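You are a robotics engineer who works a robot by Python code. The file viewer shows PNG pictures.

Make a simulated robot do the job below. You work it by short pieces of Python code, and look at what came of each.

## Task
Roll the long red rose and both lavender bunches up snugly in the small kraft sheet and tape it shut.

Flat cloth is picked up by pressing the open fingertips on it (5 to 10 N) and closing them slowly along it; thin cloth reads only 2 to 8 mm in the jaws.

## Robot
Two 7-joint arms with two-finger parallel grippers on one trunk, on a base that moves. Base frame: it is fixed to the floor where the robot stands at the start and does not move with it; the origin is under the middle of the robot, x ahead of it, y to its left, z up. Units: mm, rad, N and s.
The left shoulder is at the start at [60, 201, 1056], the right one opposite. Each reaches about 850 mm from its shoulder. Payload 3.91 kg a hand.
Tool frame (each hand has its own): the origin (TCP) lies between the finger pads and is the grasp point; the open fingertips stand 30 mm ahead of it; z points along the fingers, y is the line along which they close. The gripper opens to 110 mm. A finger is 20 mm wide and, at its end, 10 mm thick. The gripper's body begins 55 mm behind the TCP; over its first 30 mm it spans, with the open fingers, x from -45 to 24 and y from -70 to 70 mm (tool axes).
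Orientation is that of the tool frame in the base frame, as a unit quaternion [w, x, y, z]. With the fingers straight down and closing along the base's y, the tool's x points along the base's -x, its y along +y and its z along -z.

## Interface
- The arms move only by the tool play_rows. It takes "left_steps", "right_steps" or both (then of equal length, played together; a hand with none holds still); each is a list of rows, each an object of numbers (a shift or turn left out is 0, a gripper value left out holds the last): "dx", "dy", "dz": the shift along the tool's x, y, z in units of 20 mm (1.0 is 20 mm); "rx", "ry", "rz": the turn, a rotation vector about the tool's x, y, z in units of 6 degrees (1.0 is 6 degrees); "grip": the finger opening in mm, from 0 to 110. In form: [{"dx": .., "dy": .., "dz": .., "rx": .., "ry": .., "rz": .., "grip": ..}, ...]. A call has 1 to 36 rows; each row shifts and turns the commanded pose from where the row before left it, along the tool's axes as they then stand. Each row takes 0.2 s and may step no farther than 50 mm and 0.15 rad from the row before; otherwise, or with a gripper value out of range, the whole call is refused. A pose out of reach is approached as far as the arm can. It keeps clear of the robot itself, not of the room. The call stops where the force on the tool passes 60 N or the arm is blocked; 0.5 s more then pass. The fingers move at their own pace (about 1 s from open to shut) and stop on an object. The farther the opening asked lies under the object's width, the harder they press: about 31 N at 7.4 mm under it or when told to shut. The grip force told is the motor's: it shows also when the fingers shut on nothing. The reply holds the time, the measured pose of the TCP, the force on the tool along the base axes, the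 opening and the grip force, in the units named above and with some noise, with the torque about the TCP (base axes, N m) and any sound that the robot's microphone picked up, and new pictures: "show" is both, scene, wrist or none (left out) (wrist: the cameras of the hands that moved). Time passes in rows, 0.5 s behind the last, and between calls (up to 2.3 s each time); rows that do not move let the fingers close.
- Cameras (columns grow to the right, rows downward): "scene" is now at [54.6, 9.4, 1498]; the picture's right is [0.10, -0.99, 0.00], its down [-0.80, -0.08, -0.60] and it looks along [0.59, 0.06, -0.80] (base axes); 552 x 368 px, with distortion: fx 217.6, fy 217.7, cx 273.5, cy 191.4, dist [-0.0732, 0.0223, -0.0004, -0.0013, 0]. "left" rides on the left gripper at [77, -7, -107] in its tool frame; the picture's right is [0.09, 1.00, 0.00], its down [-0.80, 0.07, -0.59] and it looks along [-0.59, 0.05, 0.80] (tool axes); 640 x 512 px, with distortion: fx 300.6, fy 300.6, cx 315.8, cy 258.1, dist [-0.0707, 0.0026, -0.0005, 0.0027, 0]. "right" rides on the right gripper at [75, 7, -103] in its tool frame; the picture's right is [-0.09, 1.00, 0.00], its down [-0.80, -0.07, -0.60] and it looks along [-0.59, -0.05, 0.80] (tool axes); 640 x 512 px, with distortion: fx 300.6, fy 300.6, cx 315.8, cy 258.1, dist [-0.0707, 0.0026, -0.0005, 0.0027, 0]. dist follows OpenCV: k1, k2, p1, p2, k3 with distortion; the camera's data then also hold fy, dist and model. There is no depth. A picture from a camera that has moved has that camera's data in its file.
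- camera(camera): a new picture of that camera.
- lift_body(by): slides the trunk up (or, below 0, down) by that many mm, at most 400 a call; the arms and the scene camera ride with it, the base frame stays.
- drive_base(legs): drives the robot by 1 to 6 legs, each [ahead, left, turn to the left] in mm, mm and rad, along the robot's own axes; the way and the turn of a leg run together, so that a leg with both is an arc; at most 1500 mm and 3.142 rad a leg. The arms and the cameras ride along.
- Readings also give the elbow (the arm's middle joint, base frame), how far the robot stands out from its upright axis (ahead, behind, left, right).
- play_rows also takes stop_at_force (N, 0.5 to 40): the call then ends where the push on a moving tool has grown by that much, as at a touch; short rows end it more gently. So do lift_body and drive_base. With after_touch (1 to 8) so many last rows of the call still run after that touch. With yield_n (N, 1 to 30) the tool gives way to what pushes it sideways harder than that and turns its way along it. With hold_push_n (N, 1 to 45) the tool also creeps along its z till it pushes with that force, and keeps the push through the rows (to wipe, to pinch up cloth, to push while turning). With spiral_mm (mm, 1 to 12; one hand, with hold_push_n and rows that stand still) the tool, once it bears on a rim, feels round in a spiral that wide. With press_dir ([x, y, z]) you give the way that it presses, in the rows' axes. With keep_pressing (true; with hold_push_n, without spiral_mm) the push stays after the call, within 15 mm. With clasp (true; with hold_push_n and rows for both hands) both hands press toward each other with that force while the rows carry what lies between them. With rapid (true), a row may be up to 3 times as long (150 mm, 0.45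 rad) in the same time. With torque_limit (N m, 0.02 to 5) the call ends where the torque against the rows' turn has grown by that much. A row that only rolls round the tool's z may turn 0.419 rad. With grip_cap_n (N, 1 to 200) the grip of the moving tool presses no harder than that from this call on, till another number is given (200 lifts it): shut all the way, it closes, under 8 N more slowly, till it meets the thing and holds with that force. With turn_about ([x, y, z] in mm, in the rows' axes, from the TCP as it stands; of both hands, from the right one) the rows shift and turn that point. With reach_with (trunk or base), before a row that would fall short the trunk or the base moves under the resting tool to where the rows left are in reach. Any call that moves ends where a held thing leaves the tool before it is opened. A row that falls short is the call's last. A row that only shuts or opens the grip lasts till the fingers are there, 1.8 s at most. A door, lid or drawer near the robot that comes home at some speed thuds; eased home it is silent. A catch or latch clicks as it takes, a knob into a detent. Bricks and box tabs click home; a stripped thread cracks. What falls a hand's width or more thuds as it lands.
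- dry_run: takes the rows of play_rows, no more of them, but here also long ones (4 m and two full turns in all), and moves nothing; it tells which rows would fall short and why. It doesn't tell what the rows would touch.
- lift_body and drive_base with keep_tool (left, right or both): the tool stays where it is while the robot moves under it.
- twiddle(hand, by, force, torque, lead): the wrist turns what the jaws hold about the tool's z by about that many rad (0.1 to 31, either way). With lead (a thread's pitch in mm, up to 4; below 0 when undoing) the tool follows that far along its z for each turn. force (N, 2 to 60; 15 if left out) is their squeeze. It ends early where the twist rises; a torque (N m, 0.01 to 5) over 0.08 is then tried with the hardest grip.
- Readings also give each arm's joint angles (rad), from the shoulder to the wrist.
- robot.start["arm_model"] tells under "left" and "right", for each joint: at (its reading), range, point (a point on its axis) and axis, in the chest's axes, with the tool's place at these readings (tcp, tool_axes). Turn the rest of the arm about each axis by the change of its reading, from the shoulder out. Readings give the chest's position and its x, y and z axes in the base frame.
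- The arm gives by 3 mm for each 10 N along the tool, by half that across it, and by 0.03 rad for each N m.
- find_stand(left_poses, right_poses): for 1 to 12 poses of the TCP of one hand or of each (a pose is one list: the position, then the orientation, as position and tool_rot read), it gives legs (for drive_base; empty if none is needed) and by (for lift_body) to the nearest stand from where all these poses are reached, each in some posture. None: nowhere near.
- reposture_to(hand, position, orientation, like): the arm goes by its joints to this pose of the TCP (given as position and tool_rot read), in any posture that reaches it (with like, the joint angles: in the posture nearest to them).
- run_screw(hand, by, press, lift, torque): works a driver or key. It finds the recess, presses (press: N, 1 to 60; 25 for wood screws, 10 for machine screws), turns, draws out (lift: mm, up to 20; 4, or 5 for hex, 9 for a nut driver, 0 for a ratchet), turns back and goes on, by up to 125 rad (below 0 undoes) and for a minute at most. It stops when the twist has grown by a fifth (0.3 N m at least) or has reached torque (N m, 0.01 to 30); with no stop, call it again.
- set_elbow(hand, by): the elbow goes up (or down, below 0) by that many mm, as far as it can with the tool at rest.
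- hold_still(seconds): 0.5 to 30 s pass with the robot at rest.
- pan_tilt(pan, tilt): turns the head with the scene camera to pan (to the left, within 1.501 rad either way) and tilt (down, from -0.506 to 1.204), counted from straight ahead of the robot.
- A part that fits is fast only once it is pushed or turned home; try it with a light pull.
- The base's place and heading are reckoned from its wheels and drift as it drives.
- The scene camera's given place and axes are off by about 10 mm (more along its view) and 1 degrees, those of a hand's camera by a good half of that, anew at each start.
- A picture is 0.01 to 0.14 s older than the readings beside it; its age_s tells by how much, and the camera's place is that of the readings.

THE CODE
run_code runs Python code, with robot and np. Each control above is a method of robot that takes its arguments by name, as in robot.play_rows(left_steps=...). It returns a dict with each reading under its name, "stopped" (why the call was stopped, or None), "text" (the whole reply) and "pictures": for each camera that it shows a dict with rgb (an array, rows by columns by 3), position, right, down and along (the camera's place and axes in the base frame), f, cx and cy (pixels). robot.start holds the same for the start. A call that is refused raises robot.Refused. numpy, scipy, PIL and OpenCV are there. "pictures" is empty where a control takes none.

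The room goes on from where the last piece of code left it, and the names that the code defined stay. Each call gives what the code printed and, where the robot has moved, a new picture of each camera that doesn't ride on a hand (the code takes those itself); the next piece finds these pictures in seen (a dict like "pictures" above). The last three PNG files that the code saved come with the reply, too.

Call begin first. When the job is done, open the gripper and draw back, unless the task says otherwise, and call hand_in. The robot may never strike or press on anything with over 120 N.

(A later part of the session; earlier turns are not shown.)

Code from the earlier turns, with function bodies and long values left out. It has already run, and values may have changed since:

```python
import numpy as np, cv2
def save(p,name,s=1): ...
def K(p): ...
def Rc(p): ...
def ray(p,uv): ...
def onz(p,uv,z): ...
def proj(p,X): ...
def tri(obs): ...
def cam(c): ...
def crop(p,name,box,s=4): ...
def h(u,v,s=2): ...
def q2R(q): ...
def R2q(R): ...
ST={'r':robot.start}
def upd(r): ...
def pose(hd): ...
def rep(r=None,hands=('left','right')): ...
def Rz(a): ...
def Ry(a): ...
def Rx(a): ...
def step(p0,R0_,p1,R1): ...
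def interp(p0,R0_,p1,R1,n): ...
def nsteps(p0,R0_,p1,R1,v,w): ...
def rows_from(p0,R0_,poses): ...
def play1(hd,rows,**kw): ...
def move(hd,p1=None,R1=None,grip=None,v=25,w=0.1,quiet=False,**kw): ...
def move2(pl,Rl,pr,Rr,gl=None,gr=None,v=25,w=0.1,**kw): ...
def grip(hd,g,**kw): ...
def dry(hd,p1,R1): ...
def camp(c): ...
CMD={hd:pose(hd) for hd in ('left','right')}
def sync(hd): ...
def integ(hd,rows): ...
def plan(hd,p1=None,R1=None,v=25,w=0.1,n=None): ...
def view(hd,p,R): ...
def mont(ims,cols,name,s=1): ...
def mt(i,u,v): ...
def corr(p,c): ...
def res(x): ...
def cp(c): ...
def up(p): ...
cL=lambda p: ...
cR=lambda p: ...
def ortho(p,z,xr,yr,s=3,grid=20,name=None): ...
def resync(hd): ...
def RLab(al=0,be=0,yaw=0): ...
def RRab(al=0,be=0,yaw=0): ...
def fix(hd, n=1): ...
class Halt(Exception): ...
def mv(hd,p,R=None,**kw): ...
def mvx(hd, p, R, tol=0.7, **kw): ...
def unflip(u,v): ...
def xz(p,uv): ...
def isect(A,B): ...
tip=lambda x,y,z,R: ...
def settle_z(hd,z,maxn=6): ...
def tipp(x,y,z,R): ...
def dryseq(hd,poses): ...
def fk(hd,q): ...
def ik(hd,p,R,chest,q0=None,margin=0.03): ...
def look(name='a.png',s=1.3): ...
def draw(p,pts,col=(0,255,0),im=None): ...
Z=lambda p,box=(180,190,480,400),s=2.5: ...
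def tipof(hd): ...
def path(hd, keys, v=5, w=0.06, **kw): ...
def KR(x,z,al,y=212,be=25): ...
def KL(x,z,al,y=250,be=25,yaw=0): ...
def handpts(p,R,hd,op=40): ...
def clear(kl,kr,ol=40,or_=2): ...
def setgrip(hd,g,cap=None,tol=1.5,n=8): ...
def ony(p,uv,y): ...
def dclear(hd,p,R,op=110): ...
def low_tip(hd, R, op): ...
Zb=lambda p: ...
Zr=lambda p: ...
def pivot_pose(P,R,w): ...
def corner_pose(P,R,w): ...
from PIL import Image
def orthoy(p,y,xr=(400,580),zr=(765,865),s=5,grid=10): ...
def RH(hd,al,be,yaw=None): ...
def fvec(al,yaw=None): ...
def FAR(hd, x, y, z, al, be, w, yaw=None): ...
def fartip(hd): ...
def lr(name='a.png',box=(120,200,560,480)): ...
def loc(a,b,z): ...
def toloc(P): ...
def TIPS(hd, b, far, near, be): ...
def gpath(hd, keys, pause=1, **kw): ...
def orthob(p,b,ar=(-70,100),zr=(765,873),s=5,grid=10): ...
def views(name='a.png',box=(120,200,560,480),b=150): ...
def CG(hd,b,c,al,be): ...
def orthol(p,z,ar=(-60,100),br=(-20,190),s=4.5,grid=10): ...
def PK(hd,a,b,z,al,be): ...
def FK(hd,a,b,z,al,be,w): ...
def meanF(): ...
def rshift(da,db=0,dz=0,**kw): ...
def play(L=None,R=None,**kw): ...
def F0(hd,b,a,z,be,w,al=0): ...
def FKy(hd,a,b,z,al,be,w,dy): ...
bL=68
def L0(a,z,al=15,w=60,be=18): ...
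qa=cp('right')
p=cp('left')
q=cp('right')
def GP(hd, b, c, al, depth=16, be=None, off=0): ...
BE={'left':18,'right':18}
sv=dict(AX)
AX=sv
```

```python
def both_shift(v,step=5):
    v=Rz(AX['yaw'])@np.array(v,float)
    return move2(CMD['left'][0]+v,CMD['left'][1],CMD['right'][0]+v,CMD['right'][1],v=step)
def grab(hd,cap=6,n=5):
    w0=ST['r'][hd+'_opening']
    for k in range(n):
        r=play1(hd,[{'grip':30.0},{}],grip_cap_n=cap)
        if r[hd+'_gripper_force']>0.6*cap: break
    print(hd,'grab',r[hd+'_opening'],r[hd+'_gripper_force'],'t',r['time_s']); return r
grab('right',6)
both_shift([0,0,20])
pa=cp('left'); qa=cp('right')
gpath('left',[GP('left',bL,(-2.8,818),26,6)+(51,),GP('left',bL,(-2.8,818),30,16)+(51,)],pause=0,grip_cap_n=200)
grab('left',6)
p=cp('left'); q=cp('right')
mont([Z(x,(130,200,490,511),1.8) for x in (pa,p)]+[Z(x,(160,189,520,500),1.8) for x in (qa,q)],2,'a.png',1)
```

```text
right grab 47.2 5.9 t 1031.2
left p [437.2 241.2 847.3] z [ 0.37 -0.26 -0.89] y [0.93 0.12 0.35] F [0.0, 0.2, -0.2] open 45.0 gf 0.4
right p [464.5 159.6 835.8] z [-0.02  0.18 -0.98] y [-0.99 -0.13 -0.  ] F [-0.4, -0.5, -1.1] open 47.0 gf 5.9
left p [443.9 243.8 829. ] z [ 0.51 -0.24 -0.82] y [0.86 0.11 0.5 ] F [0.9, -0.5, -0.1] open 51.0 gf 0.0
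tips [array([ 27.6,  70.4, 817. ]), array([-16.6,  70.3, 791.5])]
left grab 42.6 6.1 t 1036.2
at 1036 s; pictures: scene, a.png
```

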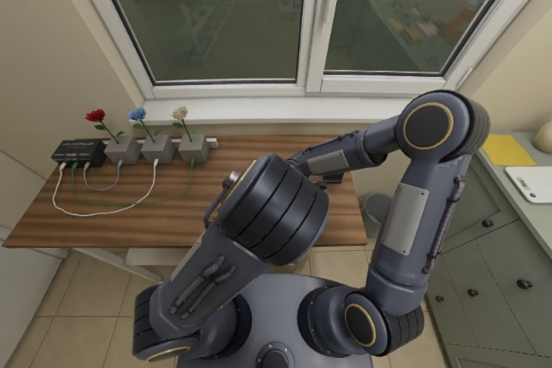

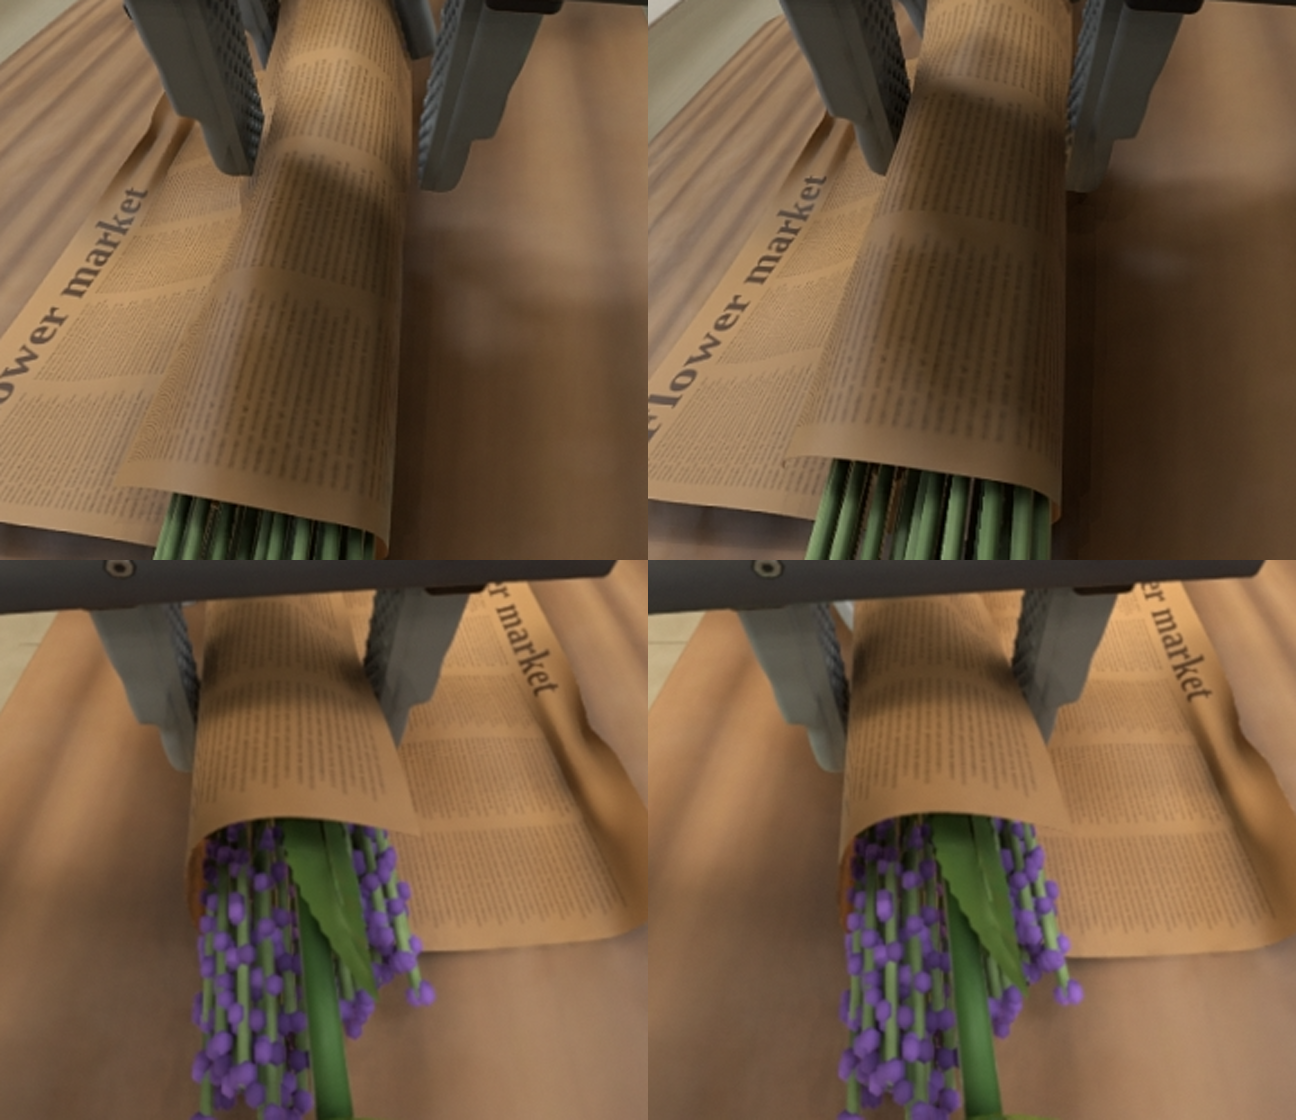

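```python
def release(hd,w=62,up_=True):
    play1(hd,[{'grip':float(w)},{}],grip_cap_n=200)
release('right',66)
mv('right',*GP('right',0,(0,818),10,-35,be=15),grip=85,v=15,quiet=True)
pa=cp('left'); qa=cp('right')
AX1=dict(AX); 
AX=dict(x=464.5,y=173,yaw=3.7); k1=GP('left',bL,(0,821),8,16)
AX=dict(x=468,y=180,yaw=0); YAW=0; k2=GP('left',bL,(0,823),-15,16)
L=rows_from(*CMD['left'],interp(*CMD['left'],*k1,5)+interp(*k1,*k2,5))
kr=GP('right',-10,(0,823),15,-35,be=25)
Rr=rows_from(*CMD['right'],interp(*CMD['right'],*kr,10))
r=play(L,Rr); rep(r)
p=cp('left'); q=cp('right')
mont([Z(x,(130,200,490,511),1.8) for x in (pa,p)]+[Z(x,(160,189,520,500),1.8) for x in (qa,q)],2,'a.png',1)
```

```text
left p [469.7 259.7 834.9] z [-0.24 -0.3  -0.92] y [ 0.97  0.   -0.26] F [-0.2, -0.7, -0.1] open 30.3 gf 0.3
right p [450.4 156.2 882.6] z [ 0.24  0.42 -0.87] y [-0.97 -0.   -0.26] F [-0.1, -0.8, 0.0] open 85.1 gf 0.0
at 1043 s; pictures: scene, a.png
```

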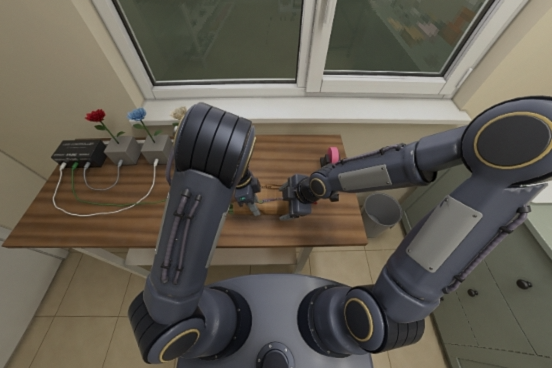

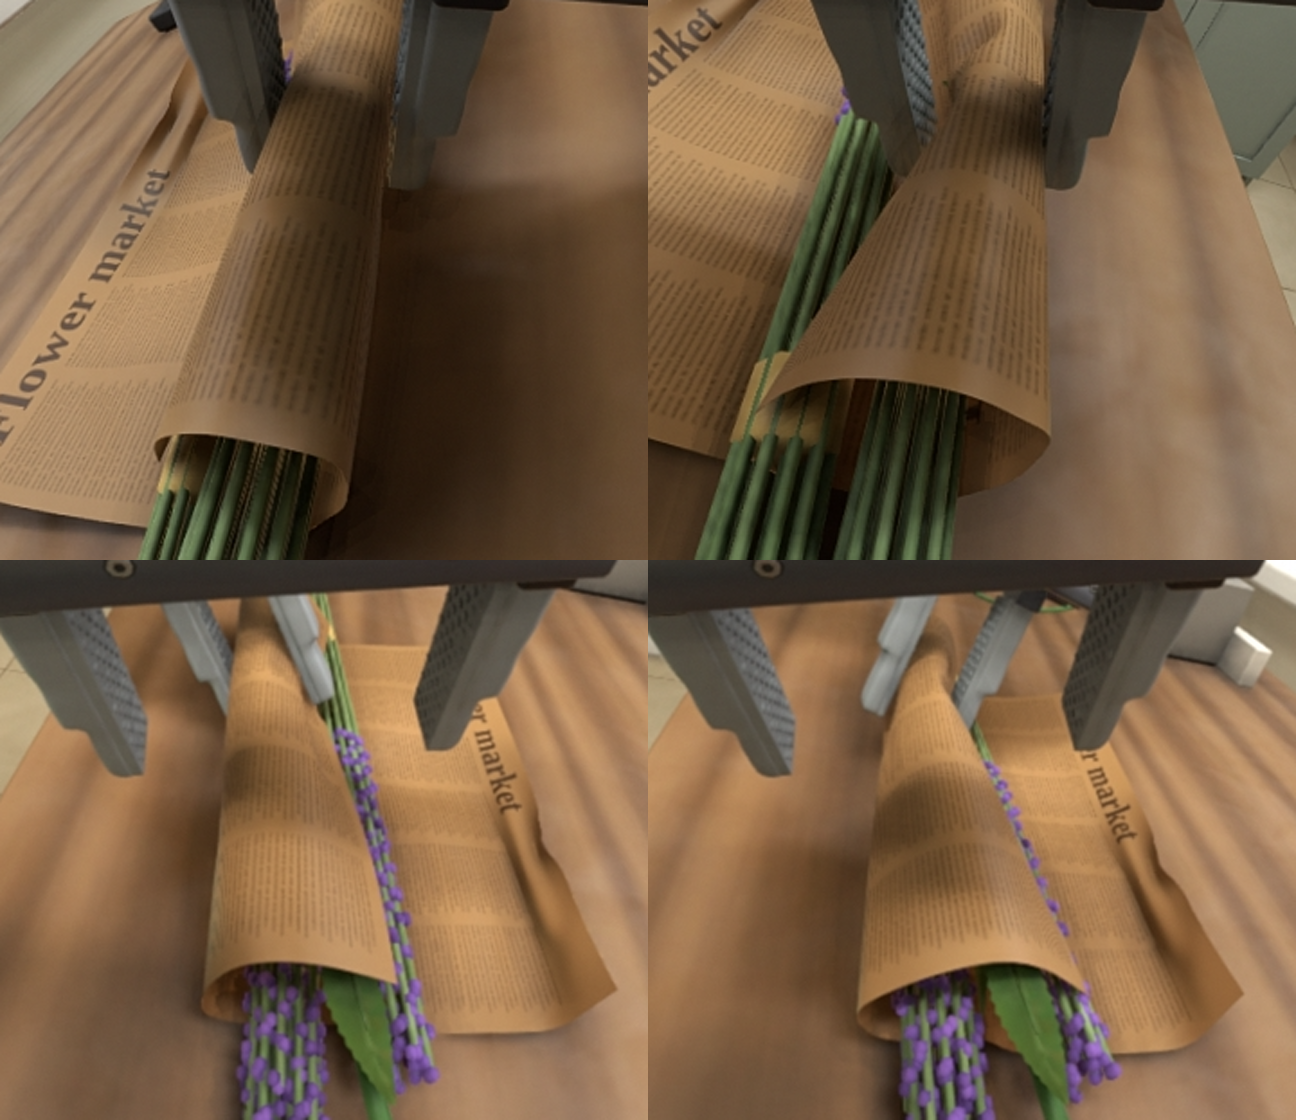

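```python
k=(np.array([465,60,910.]),RRab(0,40)); mv('right',*k,grip=100)
k=(np.array([465,10,852.]),RRab(0,52)); print(dclear('right',*k,100)); mv('right',*k)
q=cp('right'); p=cp('left')
mont([orthob(q,-63,ar=(-70,120)),cv2.resize(Z(p,(100,200,540,475),1),(864,540),interpolation=cv2.INTER_CUBIC)],2,'a.png',1)
Image.fromarray(orthol(p,793,ar=(-60,110),br=(20,200),s=4.5)).save('b.png')
print(toloc(q['position']),toloc(p['position']),[toloc(t) for t in fartip('left')])
```

```text
right p [463.2  60.2 910.3] z [ 0.    0.65 -0.76] y [-1.   -0.   -0.01] F [0.4, -0.3, 0.5] open 100.1 gf 0.1
19.0
right p [463.3  11.1 852.3] z [ 0.    0.79 -0.62] y [-1. -0. -0.] F [0.1, -0.1, -0.8] open 100.1 gf 0.1
[ -10.9 -316.9  859.1] [ 10.9 187.1 912.6] [array([  9.2,  70.2, 803.5]), array([-20.1,  70.2, 811.2])]
at 1047 s; pictures: scene, a.png, b.png
```

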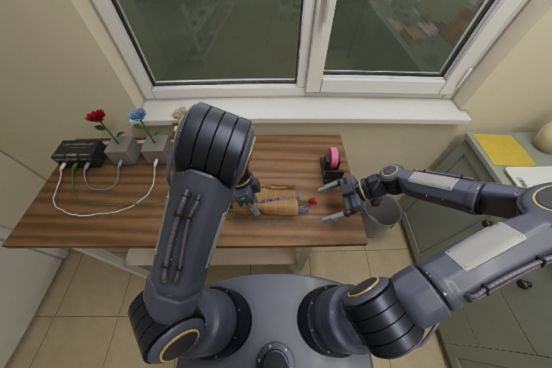

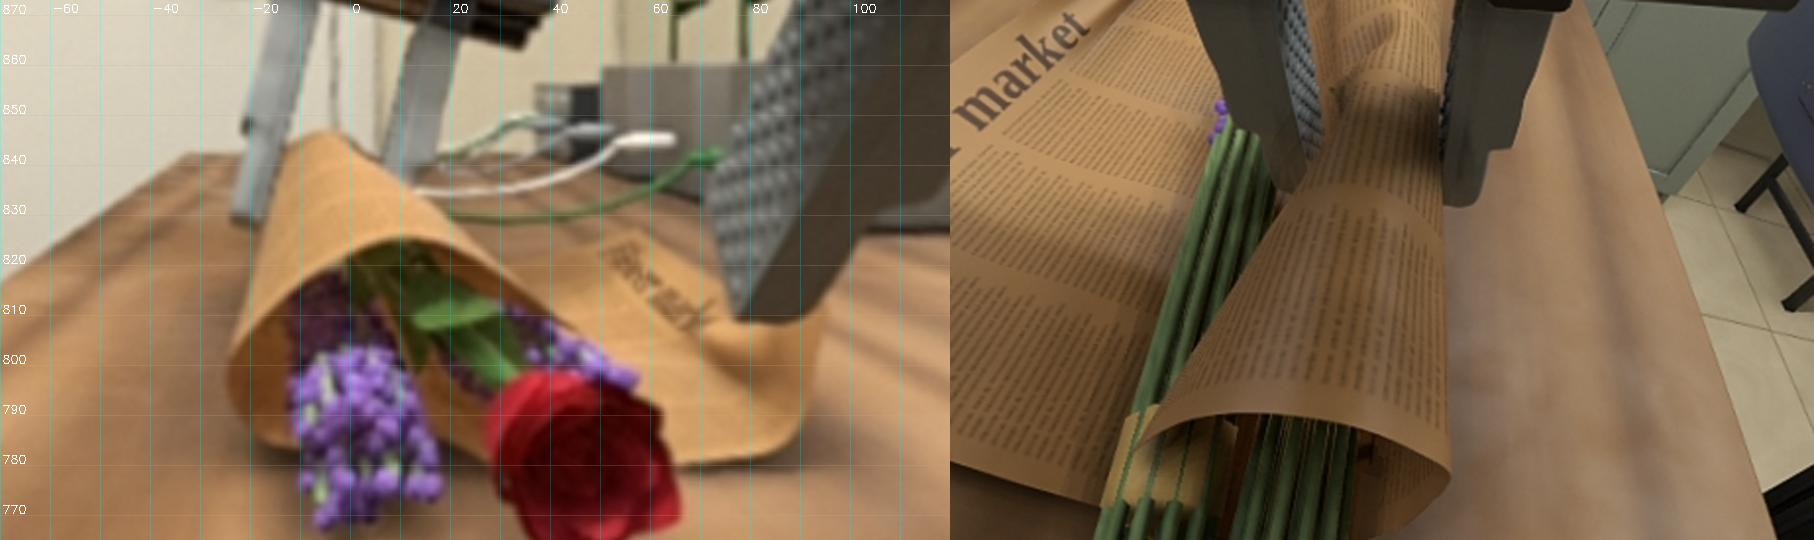

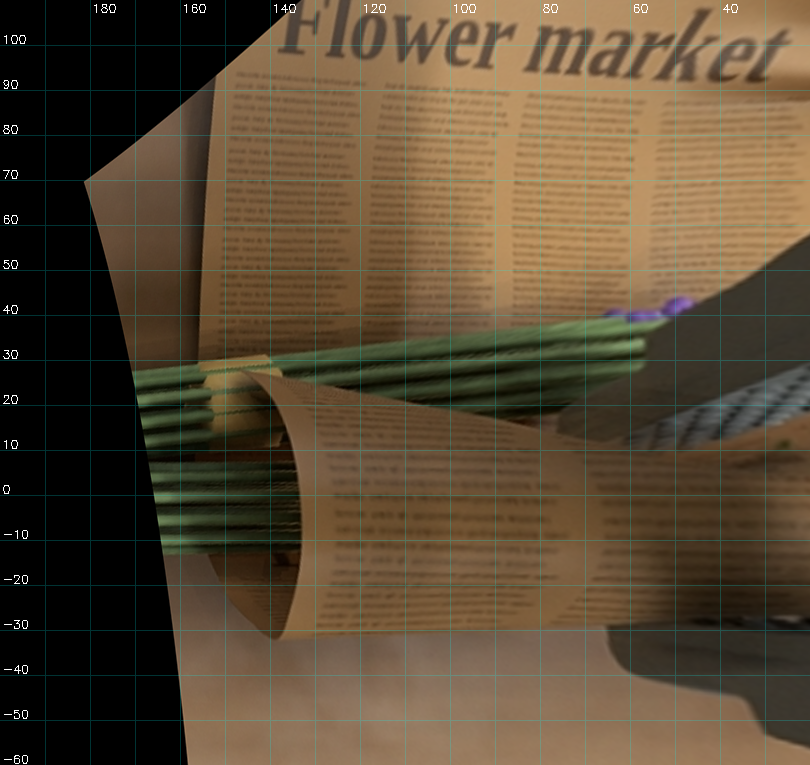

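```python
p_,R_=CMD['left']
mv('left',*GP('left',bL,(0,819),-10,16),v=4)
play1('left',[{'grip':45.0},{},{'grip':70.0},{}],grip_cap_n=200)
mv('left',*GP('left',bL+10,(0,885),0,16),v=15)
q=cp('right'); p=cp('left')
mv('left',[455,400,925],RLab(0,30),grip=100)
mv('left',[460,455,845],RLab(0,52))
p2=cp('left')
mont([orthob(q,-60,ar=(-60,120)),orthob(p2,157,ar=(-60,120))],2,'a.png',1)
Image.fromarray(orthol(p,800,ar=(-60,130),br=(-40,200),s=4)).save('b.png')
print(ST['r']['left_joint angles'],ST['r']['left_elbow'])
```

```text
left p [468.  258.3 832. ] z [-0.16 -0.3  -0.94] y [ 0.99 -0.   -0.17] F [-0.7, 0.3, 2.6] open 30.3 gf 0.2
left p [467.6 267.8 897.2] z [ 0.   -0.3  -0.95] y [1. 0. 0.] F [-1.2, -0.8, -0.4] open 70.0 gf 0.0
left p [450.7 400.2 925.3] z [ 0.   -0.49 -0.87] y [1. 0. 0.] F [-0.2, 0.0, -0.1] open 99.9 gf 0.1
left p [458.7 457.3 846.7] z [ 0.01 -0.79 -0.62] y [1.   0.01 0.  ] F [-0.5, 0.8, 0.9] open 99.9 gf 0.1
[0.01, 0.778, -0.796, 1.824, -2.194, -1.374, 0.309] [360.4, 483.4, 1239.8]
at 1055 s; pictures: scene, a.png, b.png
```

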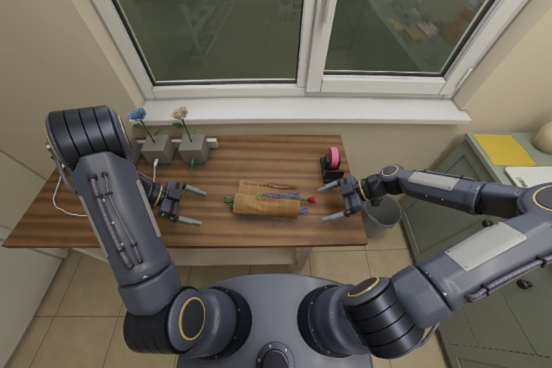

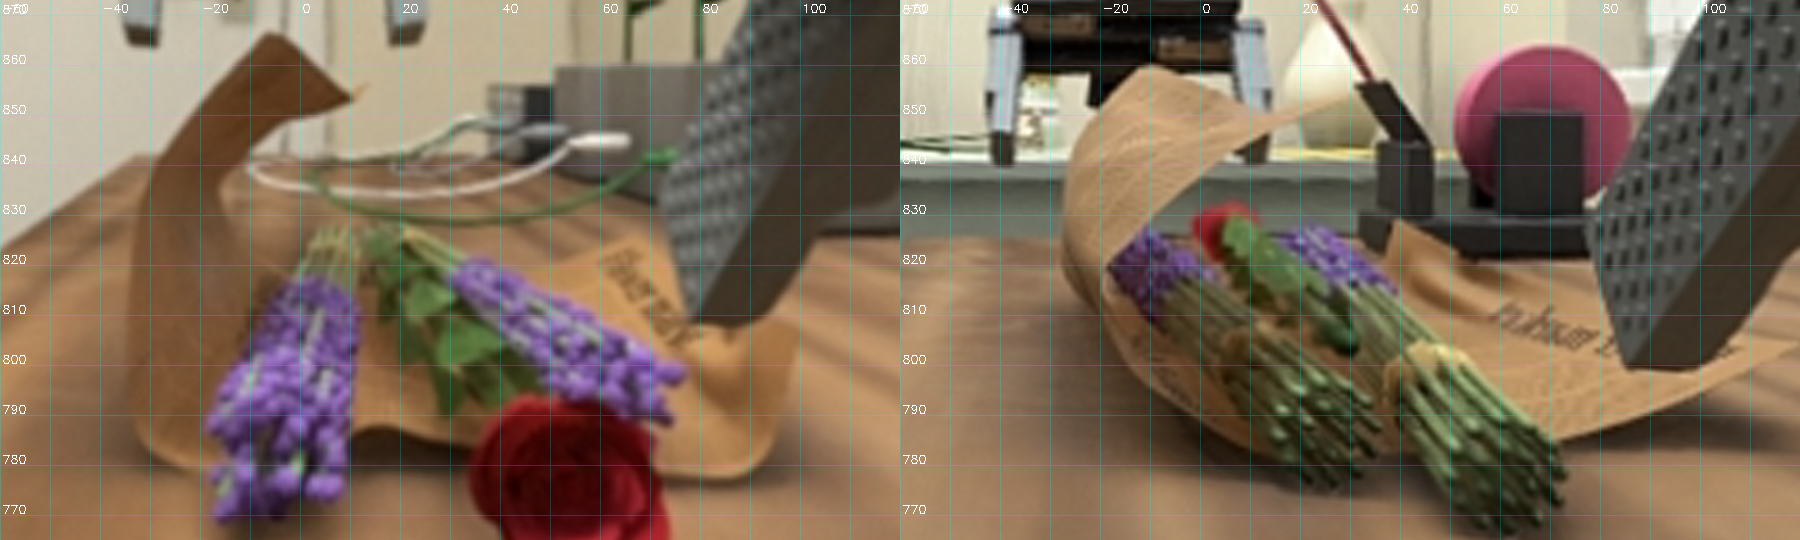

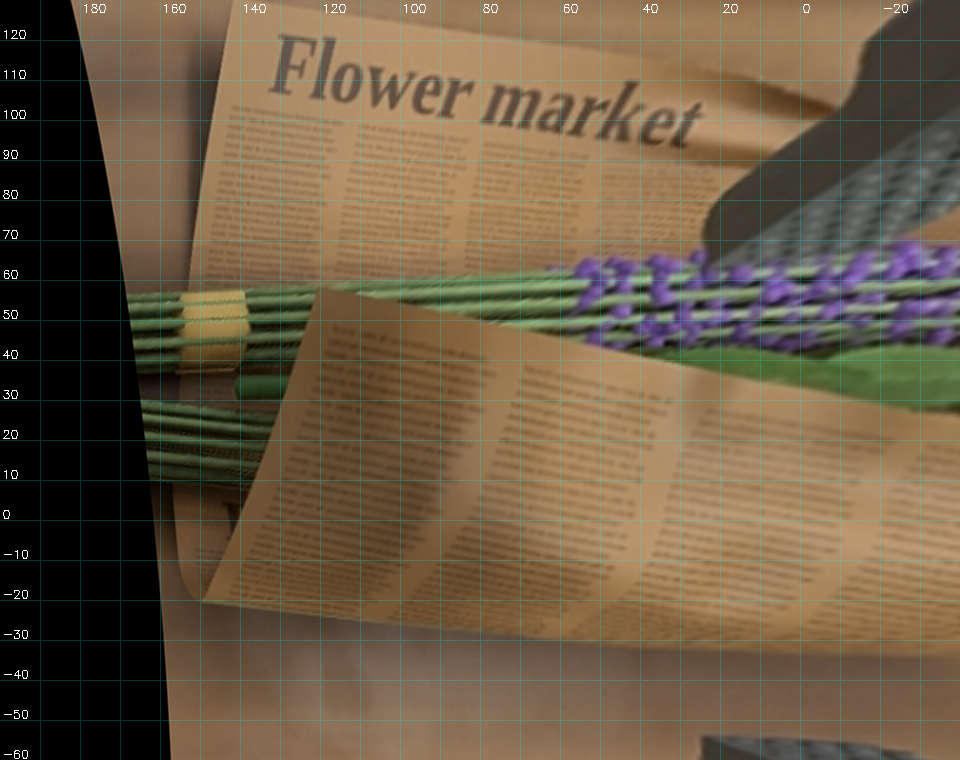

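```python
mv('right',[470,50,910],RRab(0,40))
mv('right',[505,135,925],RRab(-8,3),grip=60)
q=cp('right'); print(toloc(q['position']))
mont([orthol(q,797,ar=(-50,130),br=(-160,90),s=5)],1,'a.png',1)
Image.fromarray(up(q)).resize((1280,1024),Image.BICUBIC).save('b.png')
```

```text
right p [468.5  51.4 910.2] z [ 0.    0.64 -0.76] y [-1. -0. -0.] F [-0.5, 0.0, 0.0] open 100.1 gf 0.1
right p [503.5 136.4 922.7] z [-0.14  0.05 -0.99] y [-0.99 -0.    0.14] F [0.8, -0.2, 0.5] open 60.0 gf 0.0
[  45.5 -135.  1040.2]
at 1058 s; pictures: scene, a.png, b.png
```

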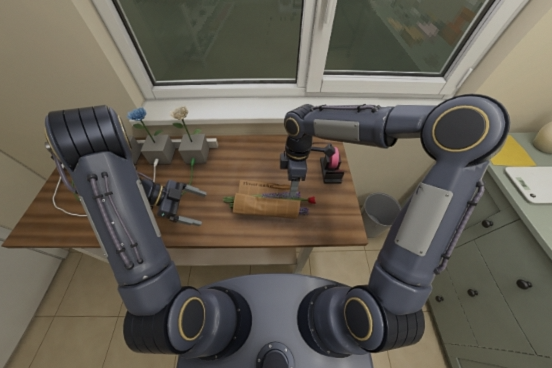

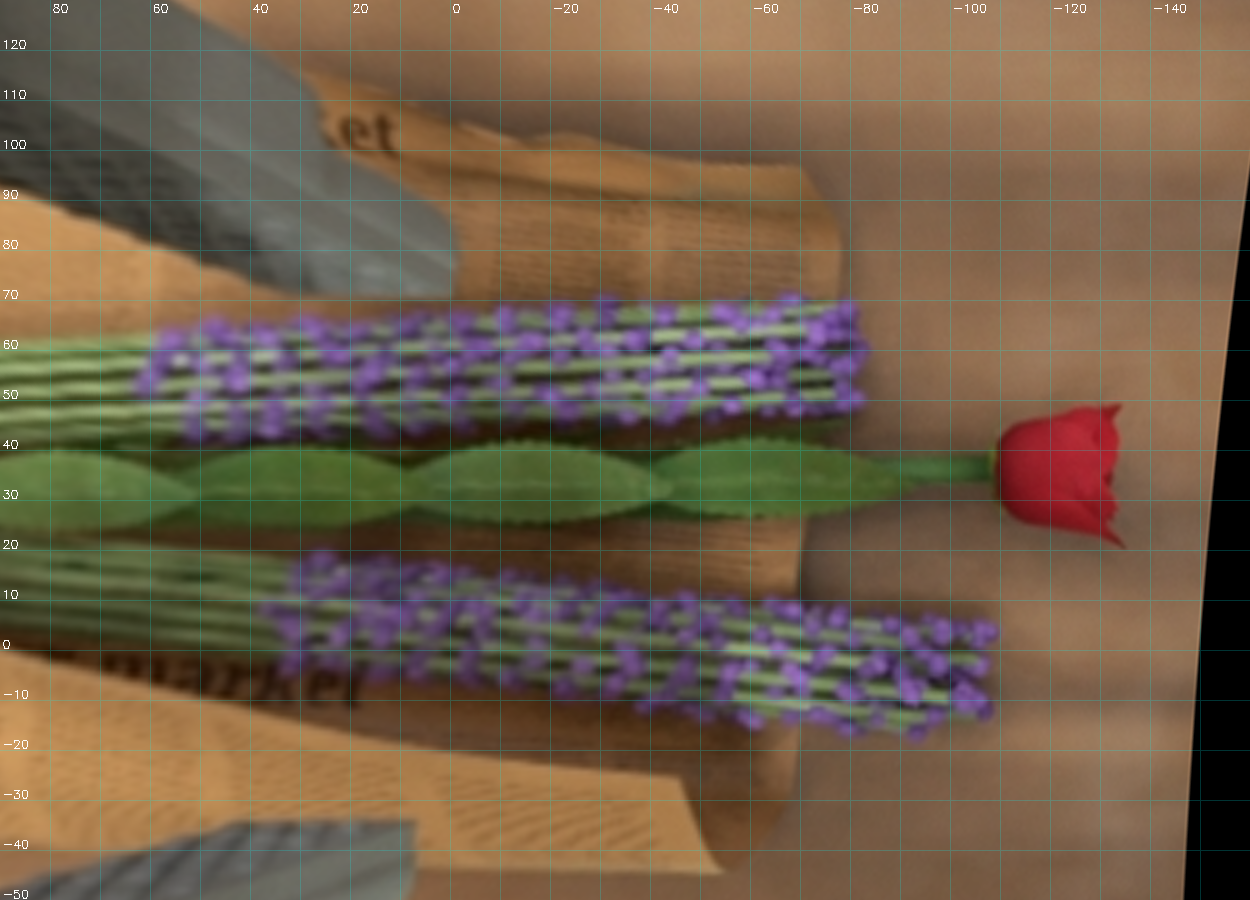

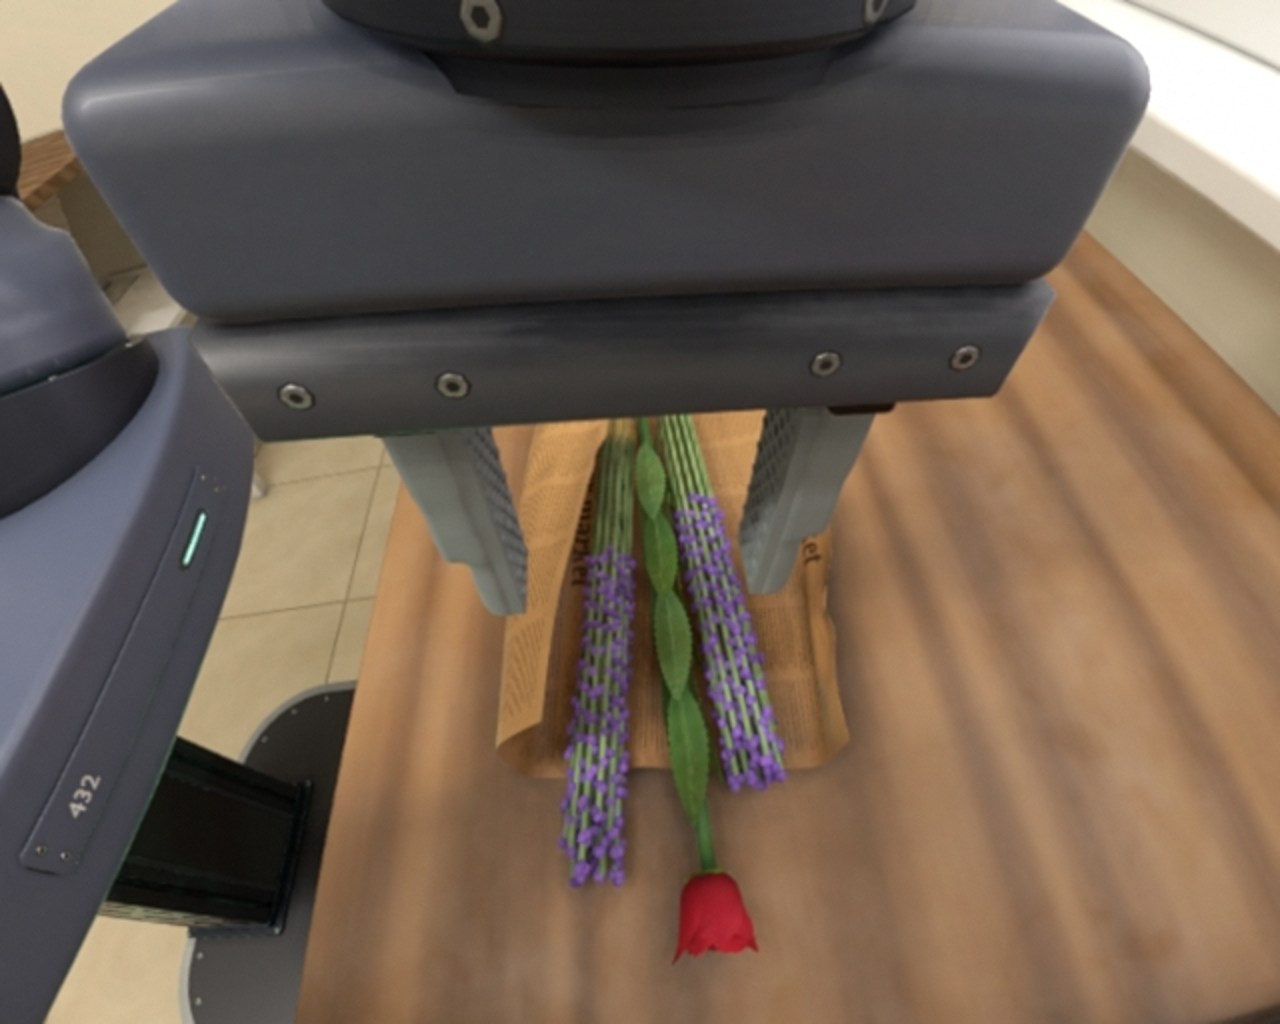

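```python
mvx('right',*PK('right',35.5,-96,835,0,0),grip=18)
q=cp('right'); print(toloc(q['position']))
Image.fromarray(orthol(q,797,ar=(-30,100),br=(-150,10),s=5)).save('a.png')
mv('right',*PK('right',35.5,-96,812,0,0),v=8)
q=cp('right')
Image.fromarray(Z(q,(200,220,460,470),3)).save('b.png')
```

```text
right p [504.6  85.5 864.1] z [ 0.  0. -1.] y [-1.  0. -0.] F [0.0, 0.1, 0.0] open 17.5 gf 0.0
[  30.9 -179.7  985.4]
right p [502.9  85.4 841.8] z [ 0.  0. -1.] y [-1.  0.  0.] F [1.0, 0.1, 0.2] open 17.5 gf 0.1
at 1061 s; pictures: scene, a.png, b.png
```

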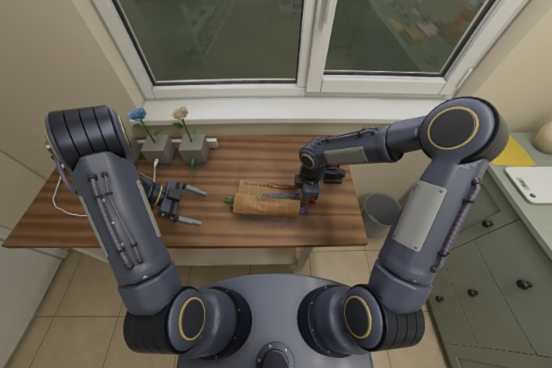

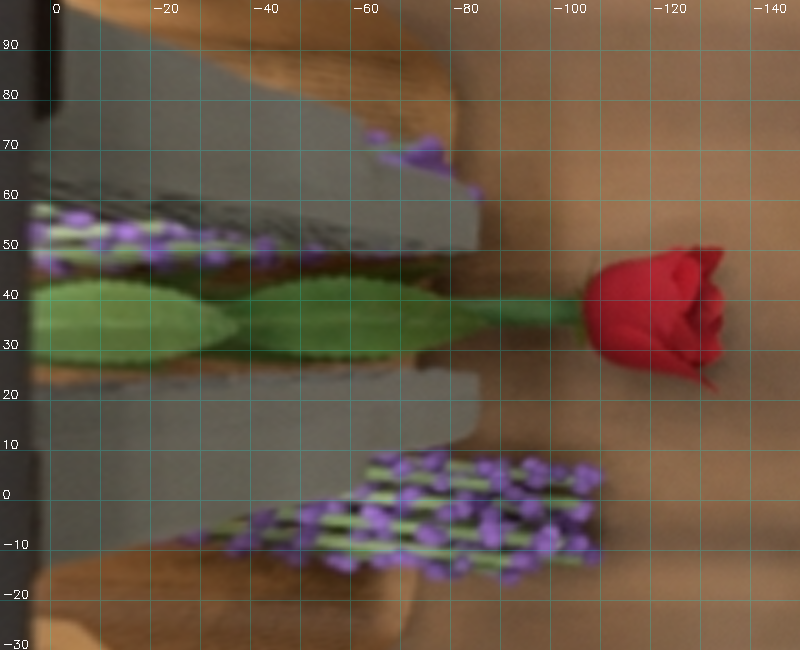

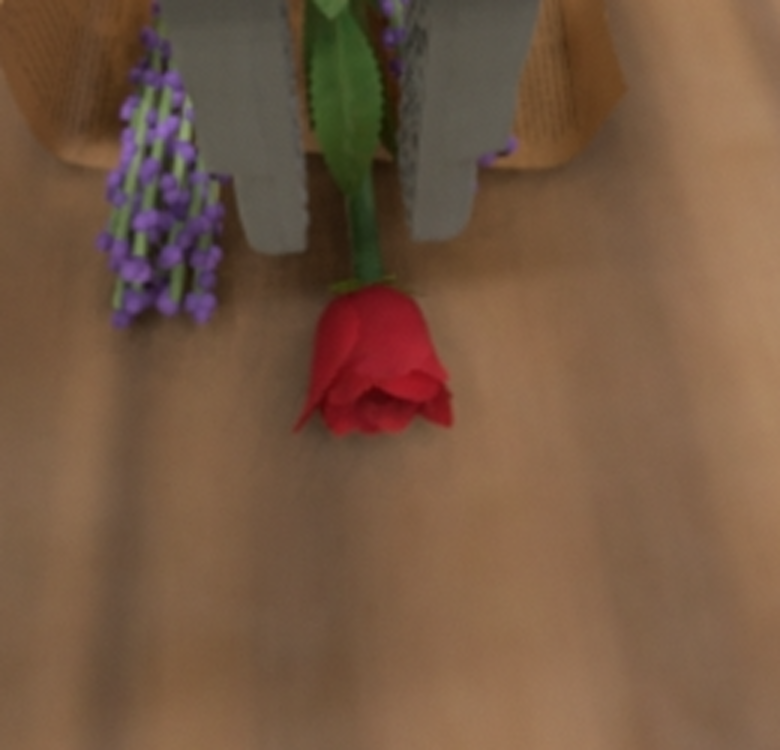

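```python
r=mv('right',*PK('right',36.5,-97,786.5,0,0),v=4,stop_at_force=4); print(r['stopped'])
for g in (12,8,4.5):
    r=play1('right',[{'grip':float(g)},{},{}],grip_cap_n=8); print(g,r['right_opening'],r['right_gripper_force'])
    if r['right_gripper_force']>3: break
qa=cp('right')
pa=cp('left')
Image.fromarray(Z(qa,(200,220,460,470),3)).save('b.png')
```

```text
right p [503.8  85.8 839.4] z [ 0.  0. -1.] y [-1.  0. -0.] F [-0.2, 0.3, 0.0] open 17.5 gf 0.1
STOPPED stopped in row 2 (right hand): the force on the tool changed by as much as was asked; the commanded pose now lies on the row's line, as far along as the tool got
stopped in row 2 (right hand): the force on the tool changed by as much as was asked; the commanded pose now lies on the row's line, as far along as the tool got
12 12.4 1.7
8 8.9 0.2
4.5 3.9 0.2
at 1066 s; pictures: scene, b.png
```

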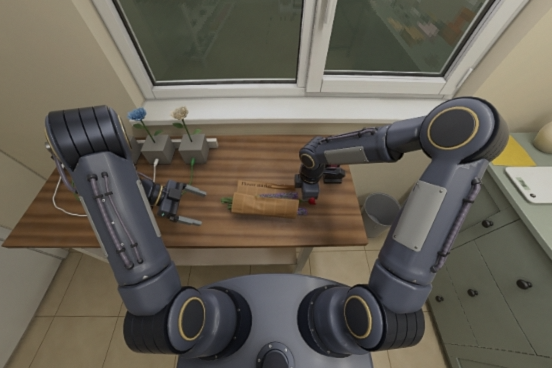

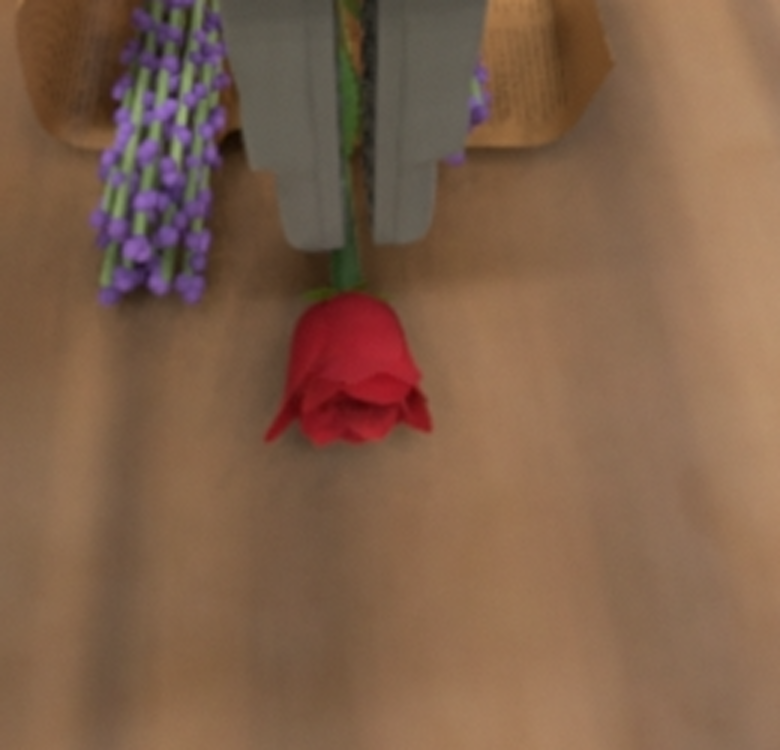

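```python
sync('right')
mv('right',*PK('right',35.5,-96,850,0,0),v=12)
play1('right',[{'grip':34.0},{},{}],grip_cap_n=200)
q=cp('right'); p=cp('left'); print(toloc(q['position']))
mont([orthol(q,795,ar=(-50,110),br=(-150,30),s=4.5),cv2.resize(orthob(p,157,ar=(-60,120)),(1200,720))],2,'a.png',1)
```

```text
right p [501.1  84.2 878.9] z [ 0. -0. -1.] y [-1.  0.  0.] F [-0.2, 0.2, -0.4] open 3.6 gf 0.1
[  29.8 -179.1  997.4]
at 1069 s; pictures: scene
```

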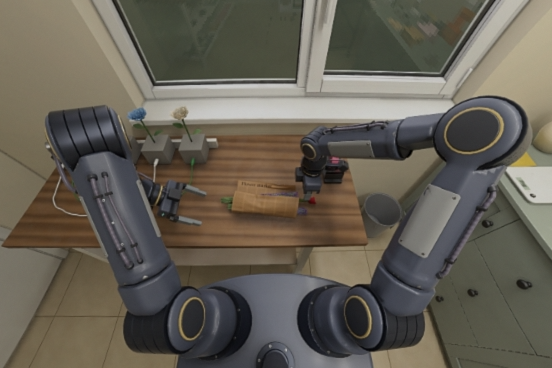

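```python
Image.fromarray(orthol(q,795,ar=(-50,110),br=(-150,30),s=4.5)).save('a.png')
Image.fromarray(orthob(p,157,ar=(-60,120))).save('b.png')
```

```text
at 1069 s; pictures: a.png, b.png
```

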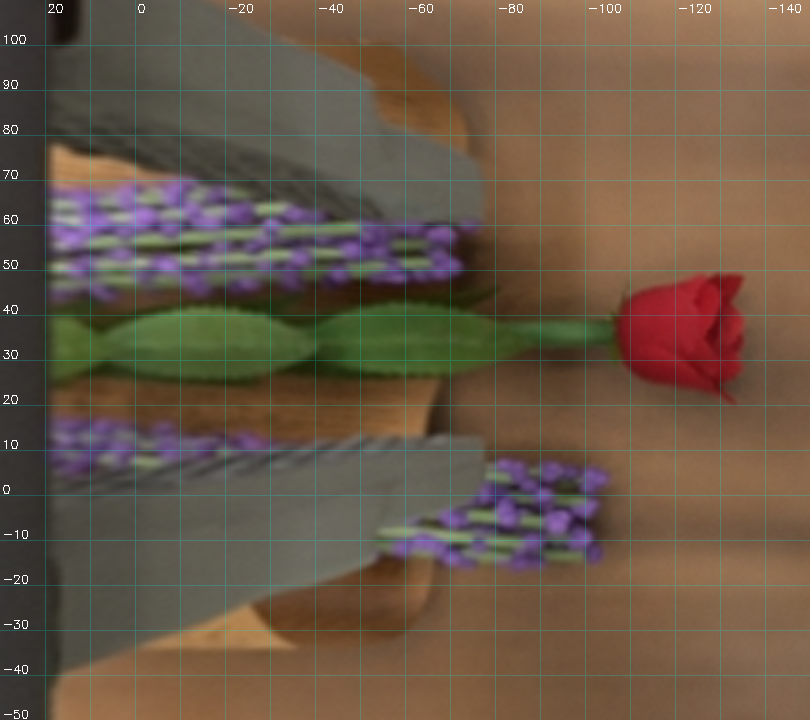

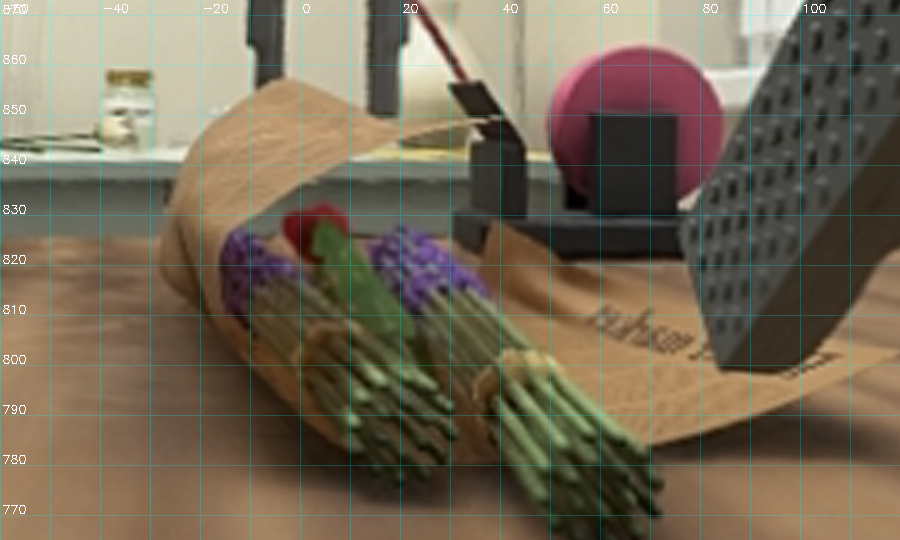

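```python
mvx('right',*PK('right',35.5,-86,818,0,0),grip=28,v=12)
r=mv('right',*PK('right',35.5,-86,785,0,0),v=4,stop_at_force=3); print(r['stopped'])
if not r['stopped']:
    for g in (22,17,12,8):
        r=play1('right',[{'grip':float(g)},{},{}],grip_cap_n=8); print(g,r['right_opening'],r['right_gripper_force'])
        if r['right_gripper_force']>4: break
qa=cp('right')
Image.fromarray(Z(qa,(200,220,460,470),3)).save('b.png')
```

```text
right p [502.5  93.4 846.3] z [ 0.01  0.   -1.  ] y [-1.    0.   -0.01] F [-0.4, -0.5, 0.3] open 27.8 gf 0.0
right p [503.3  93.4 813.3] z [ 0.01  0.   -1.  ] y [-1.    0.   -0.01] F [-0.9, -0.3, 0.1] open 27.8 gf 0.1
None
22 22.8 2.7
17 22.1 8.1
at 1076 s; pictures: scene, b.png
```

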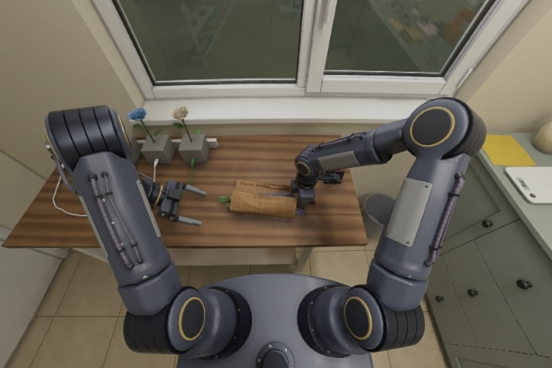

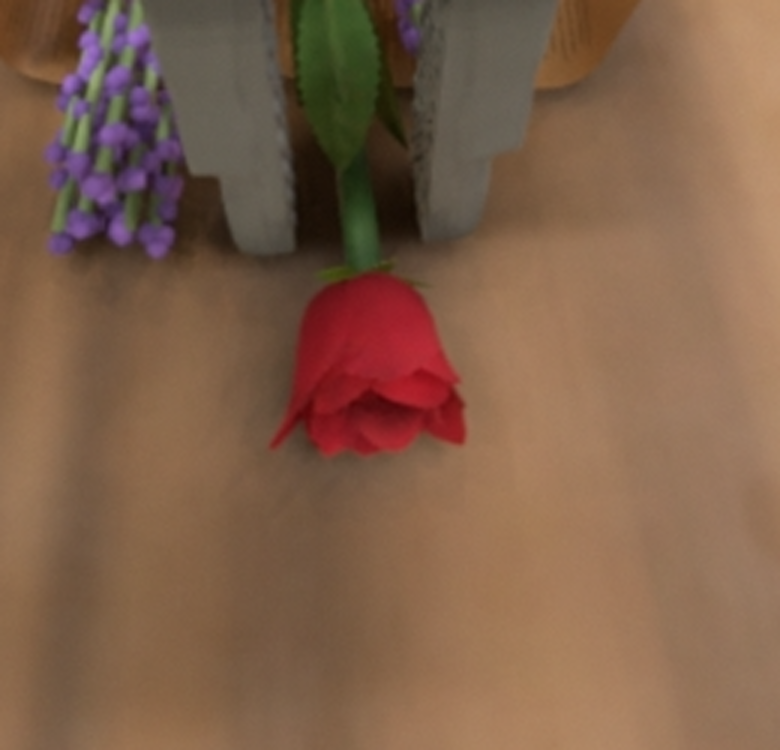

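```python
mv('right',*PK('right',35.5,-86,812,0,0),v=6)
q=cp('right'); p=cp('left'); ps=cp('scene')
Image.fromarray(orthob(p,170,ar=(-60,140))).save('b.png')
Image.fromarray(orthol(q,790,ar=(-60,120),br=(-150,30),s=4.5)).save('a.png')
Image.fromarray(orthol(ps,790,ar=(-70,160),br=(-150,260),s=3)).save('c.png')
```

```text
right p [504.2  93.4 841. ] z [ 0.  0. -1.] y [-1.  0. -0.] F [0.0, -0.2, 0.1] open 22.1 gf 8.2
at 1077 s; pictures: scene, b.png, a.png, c.png
```

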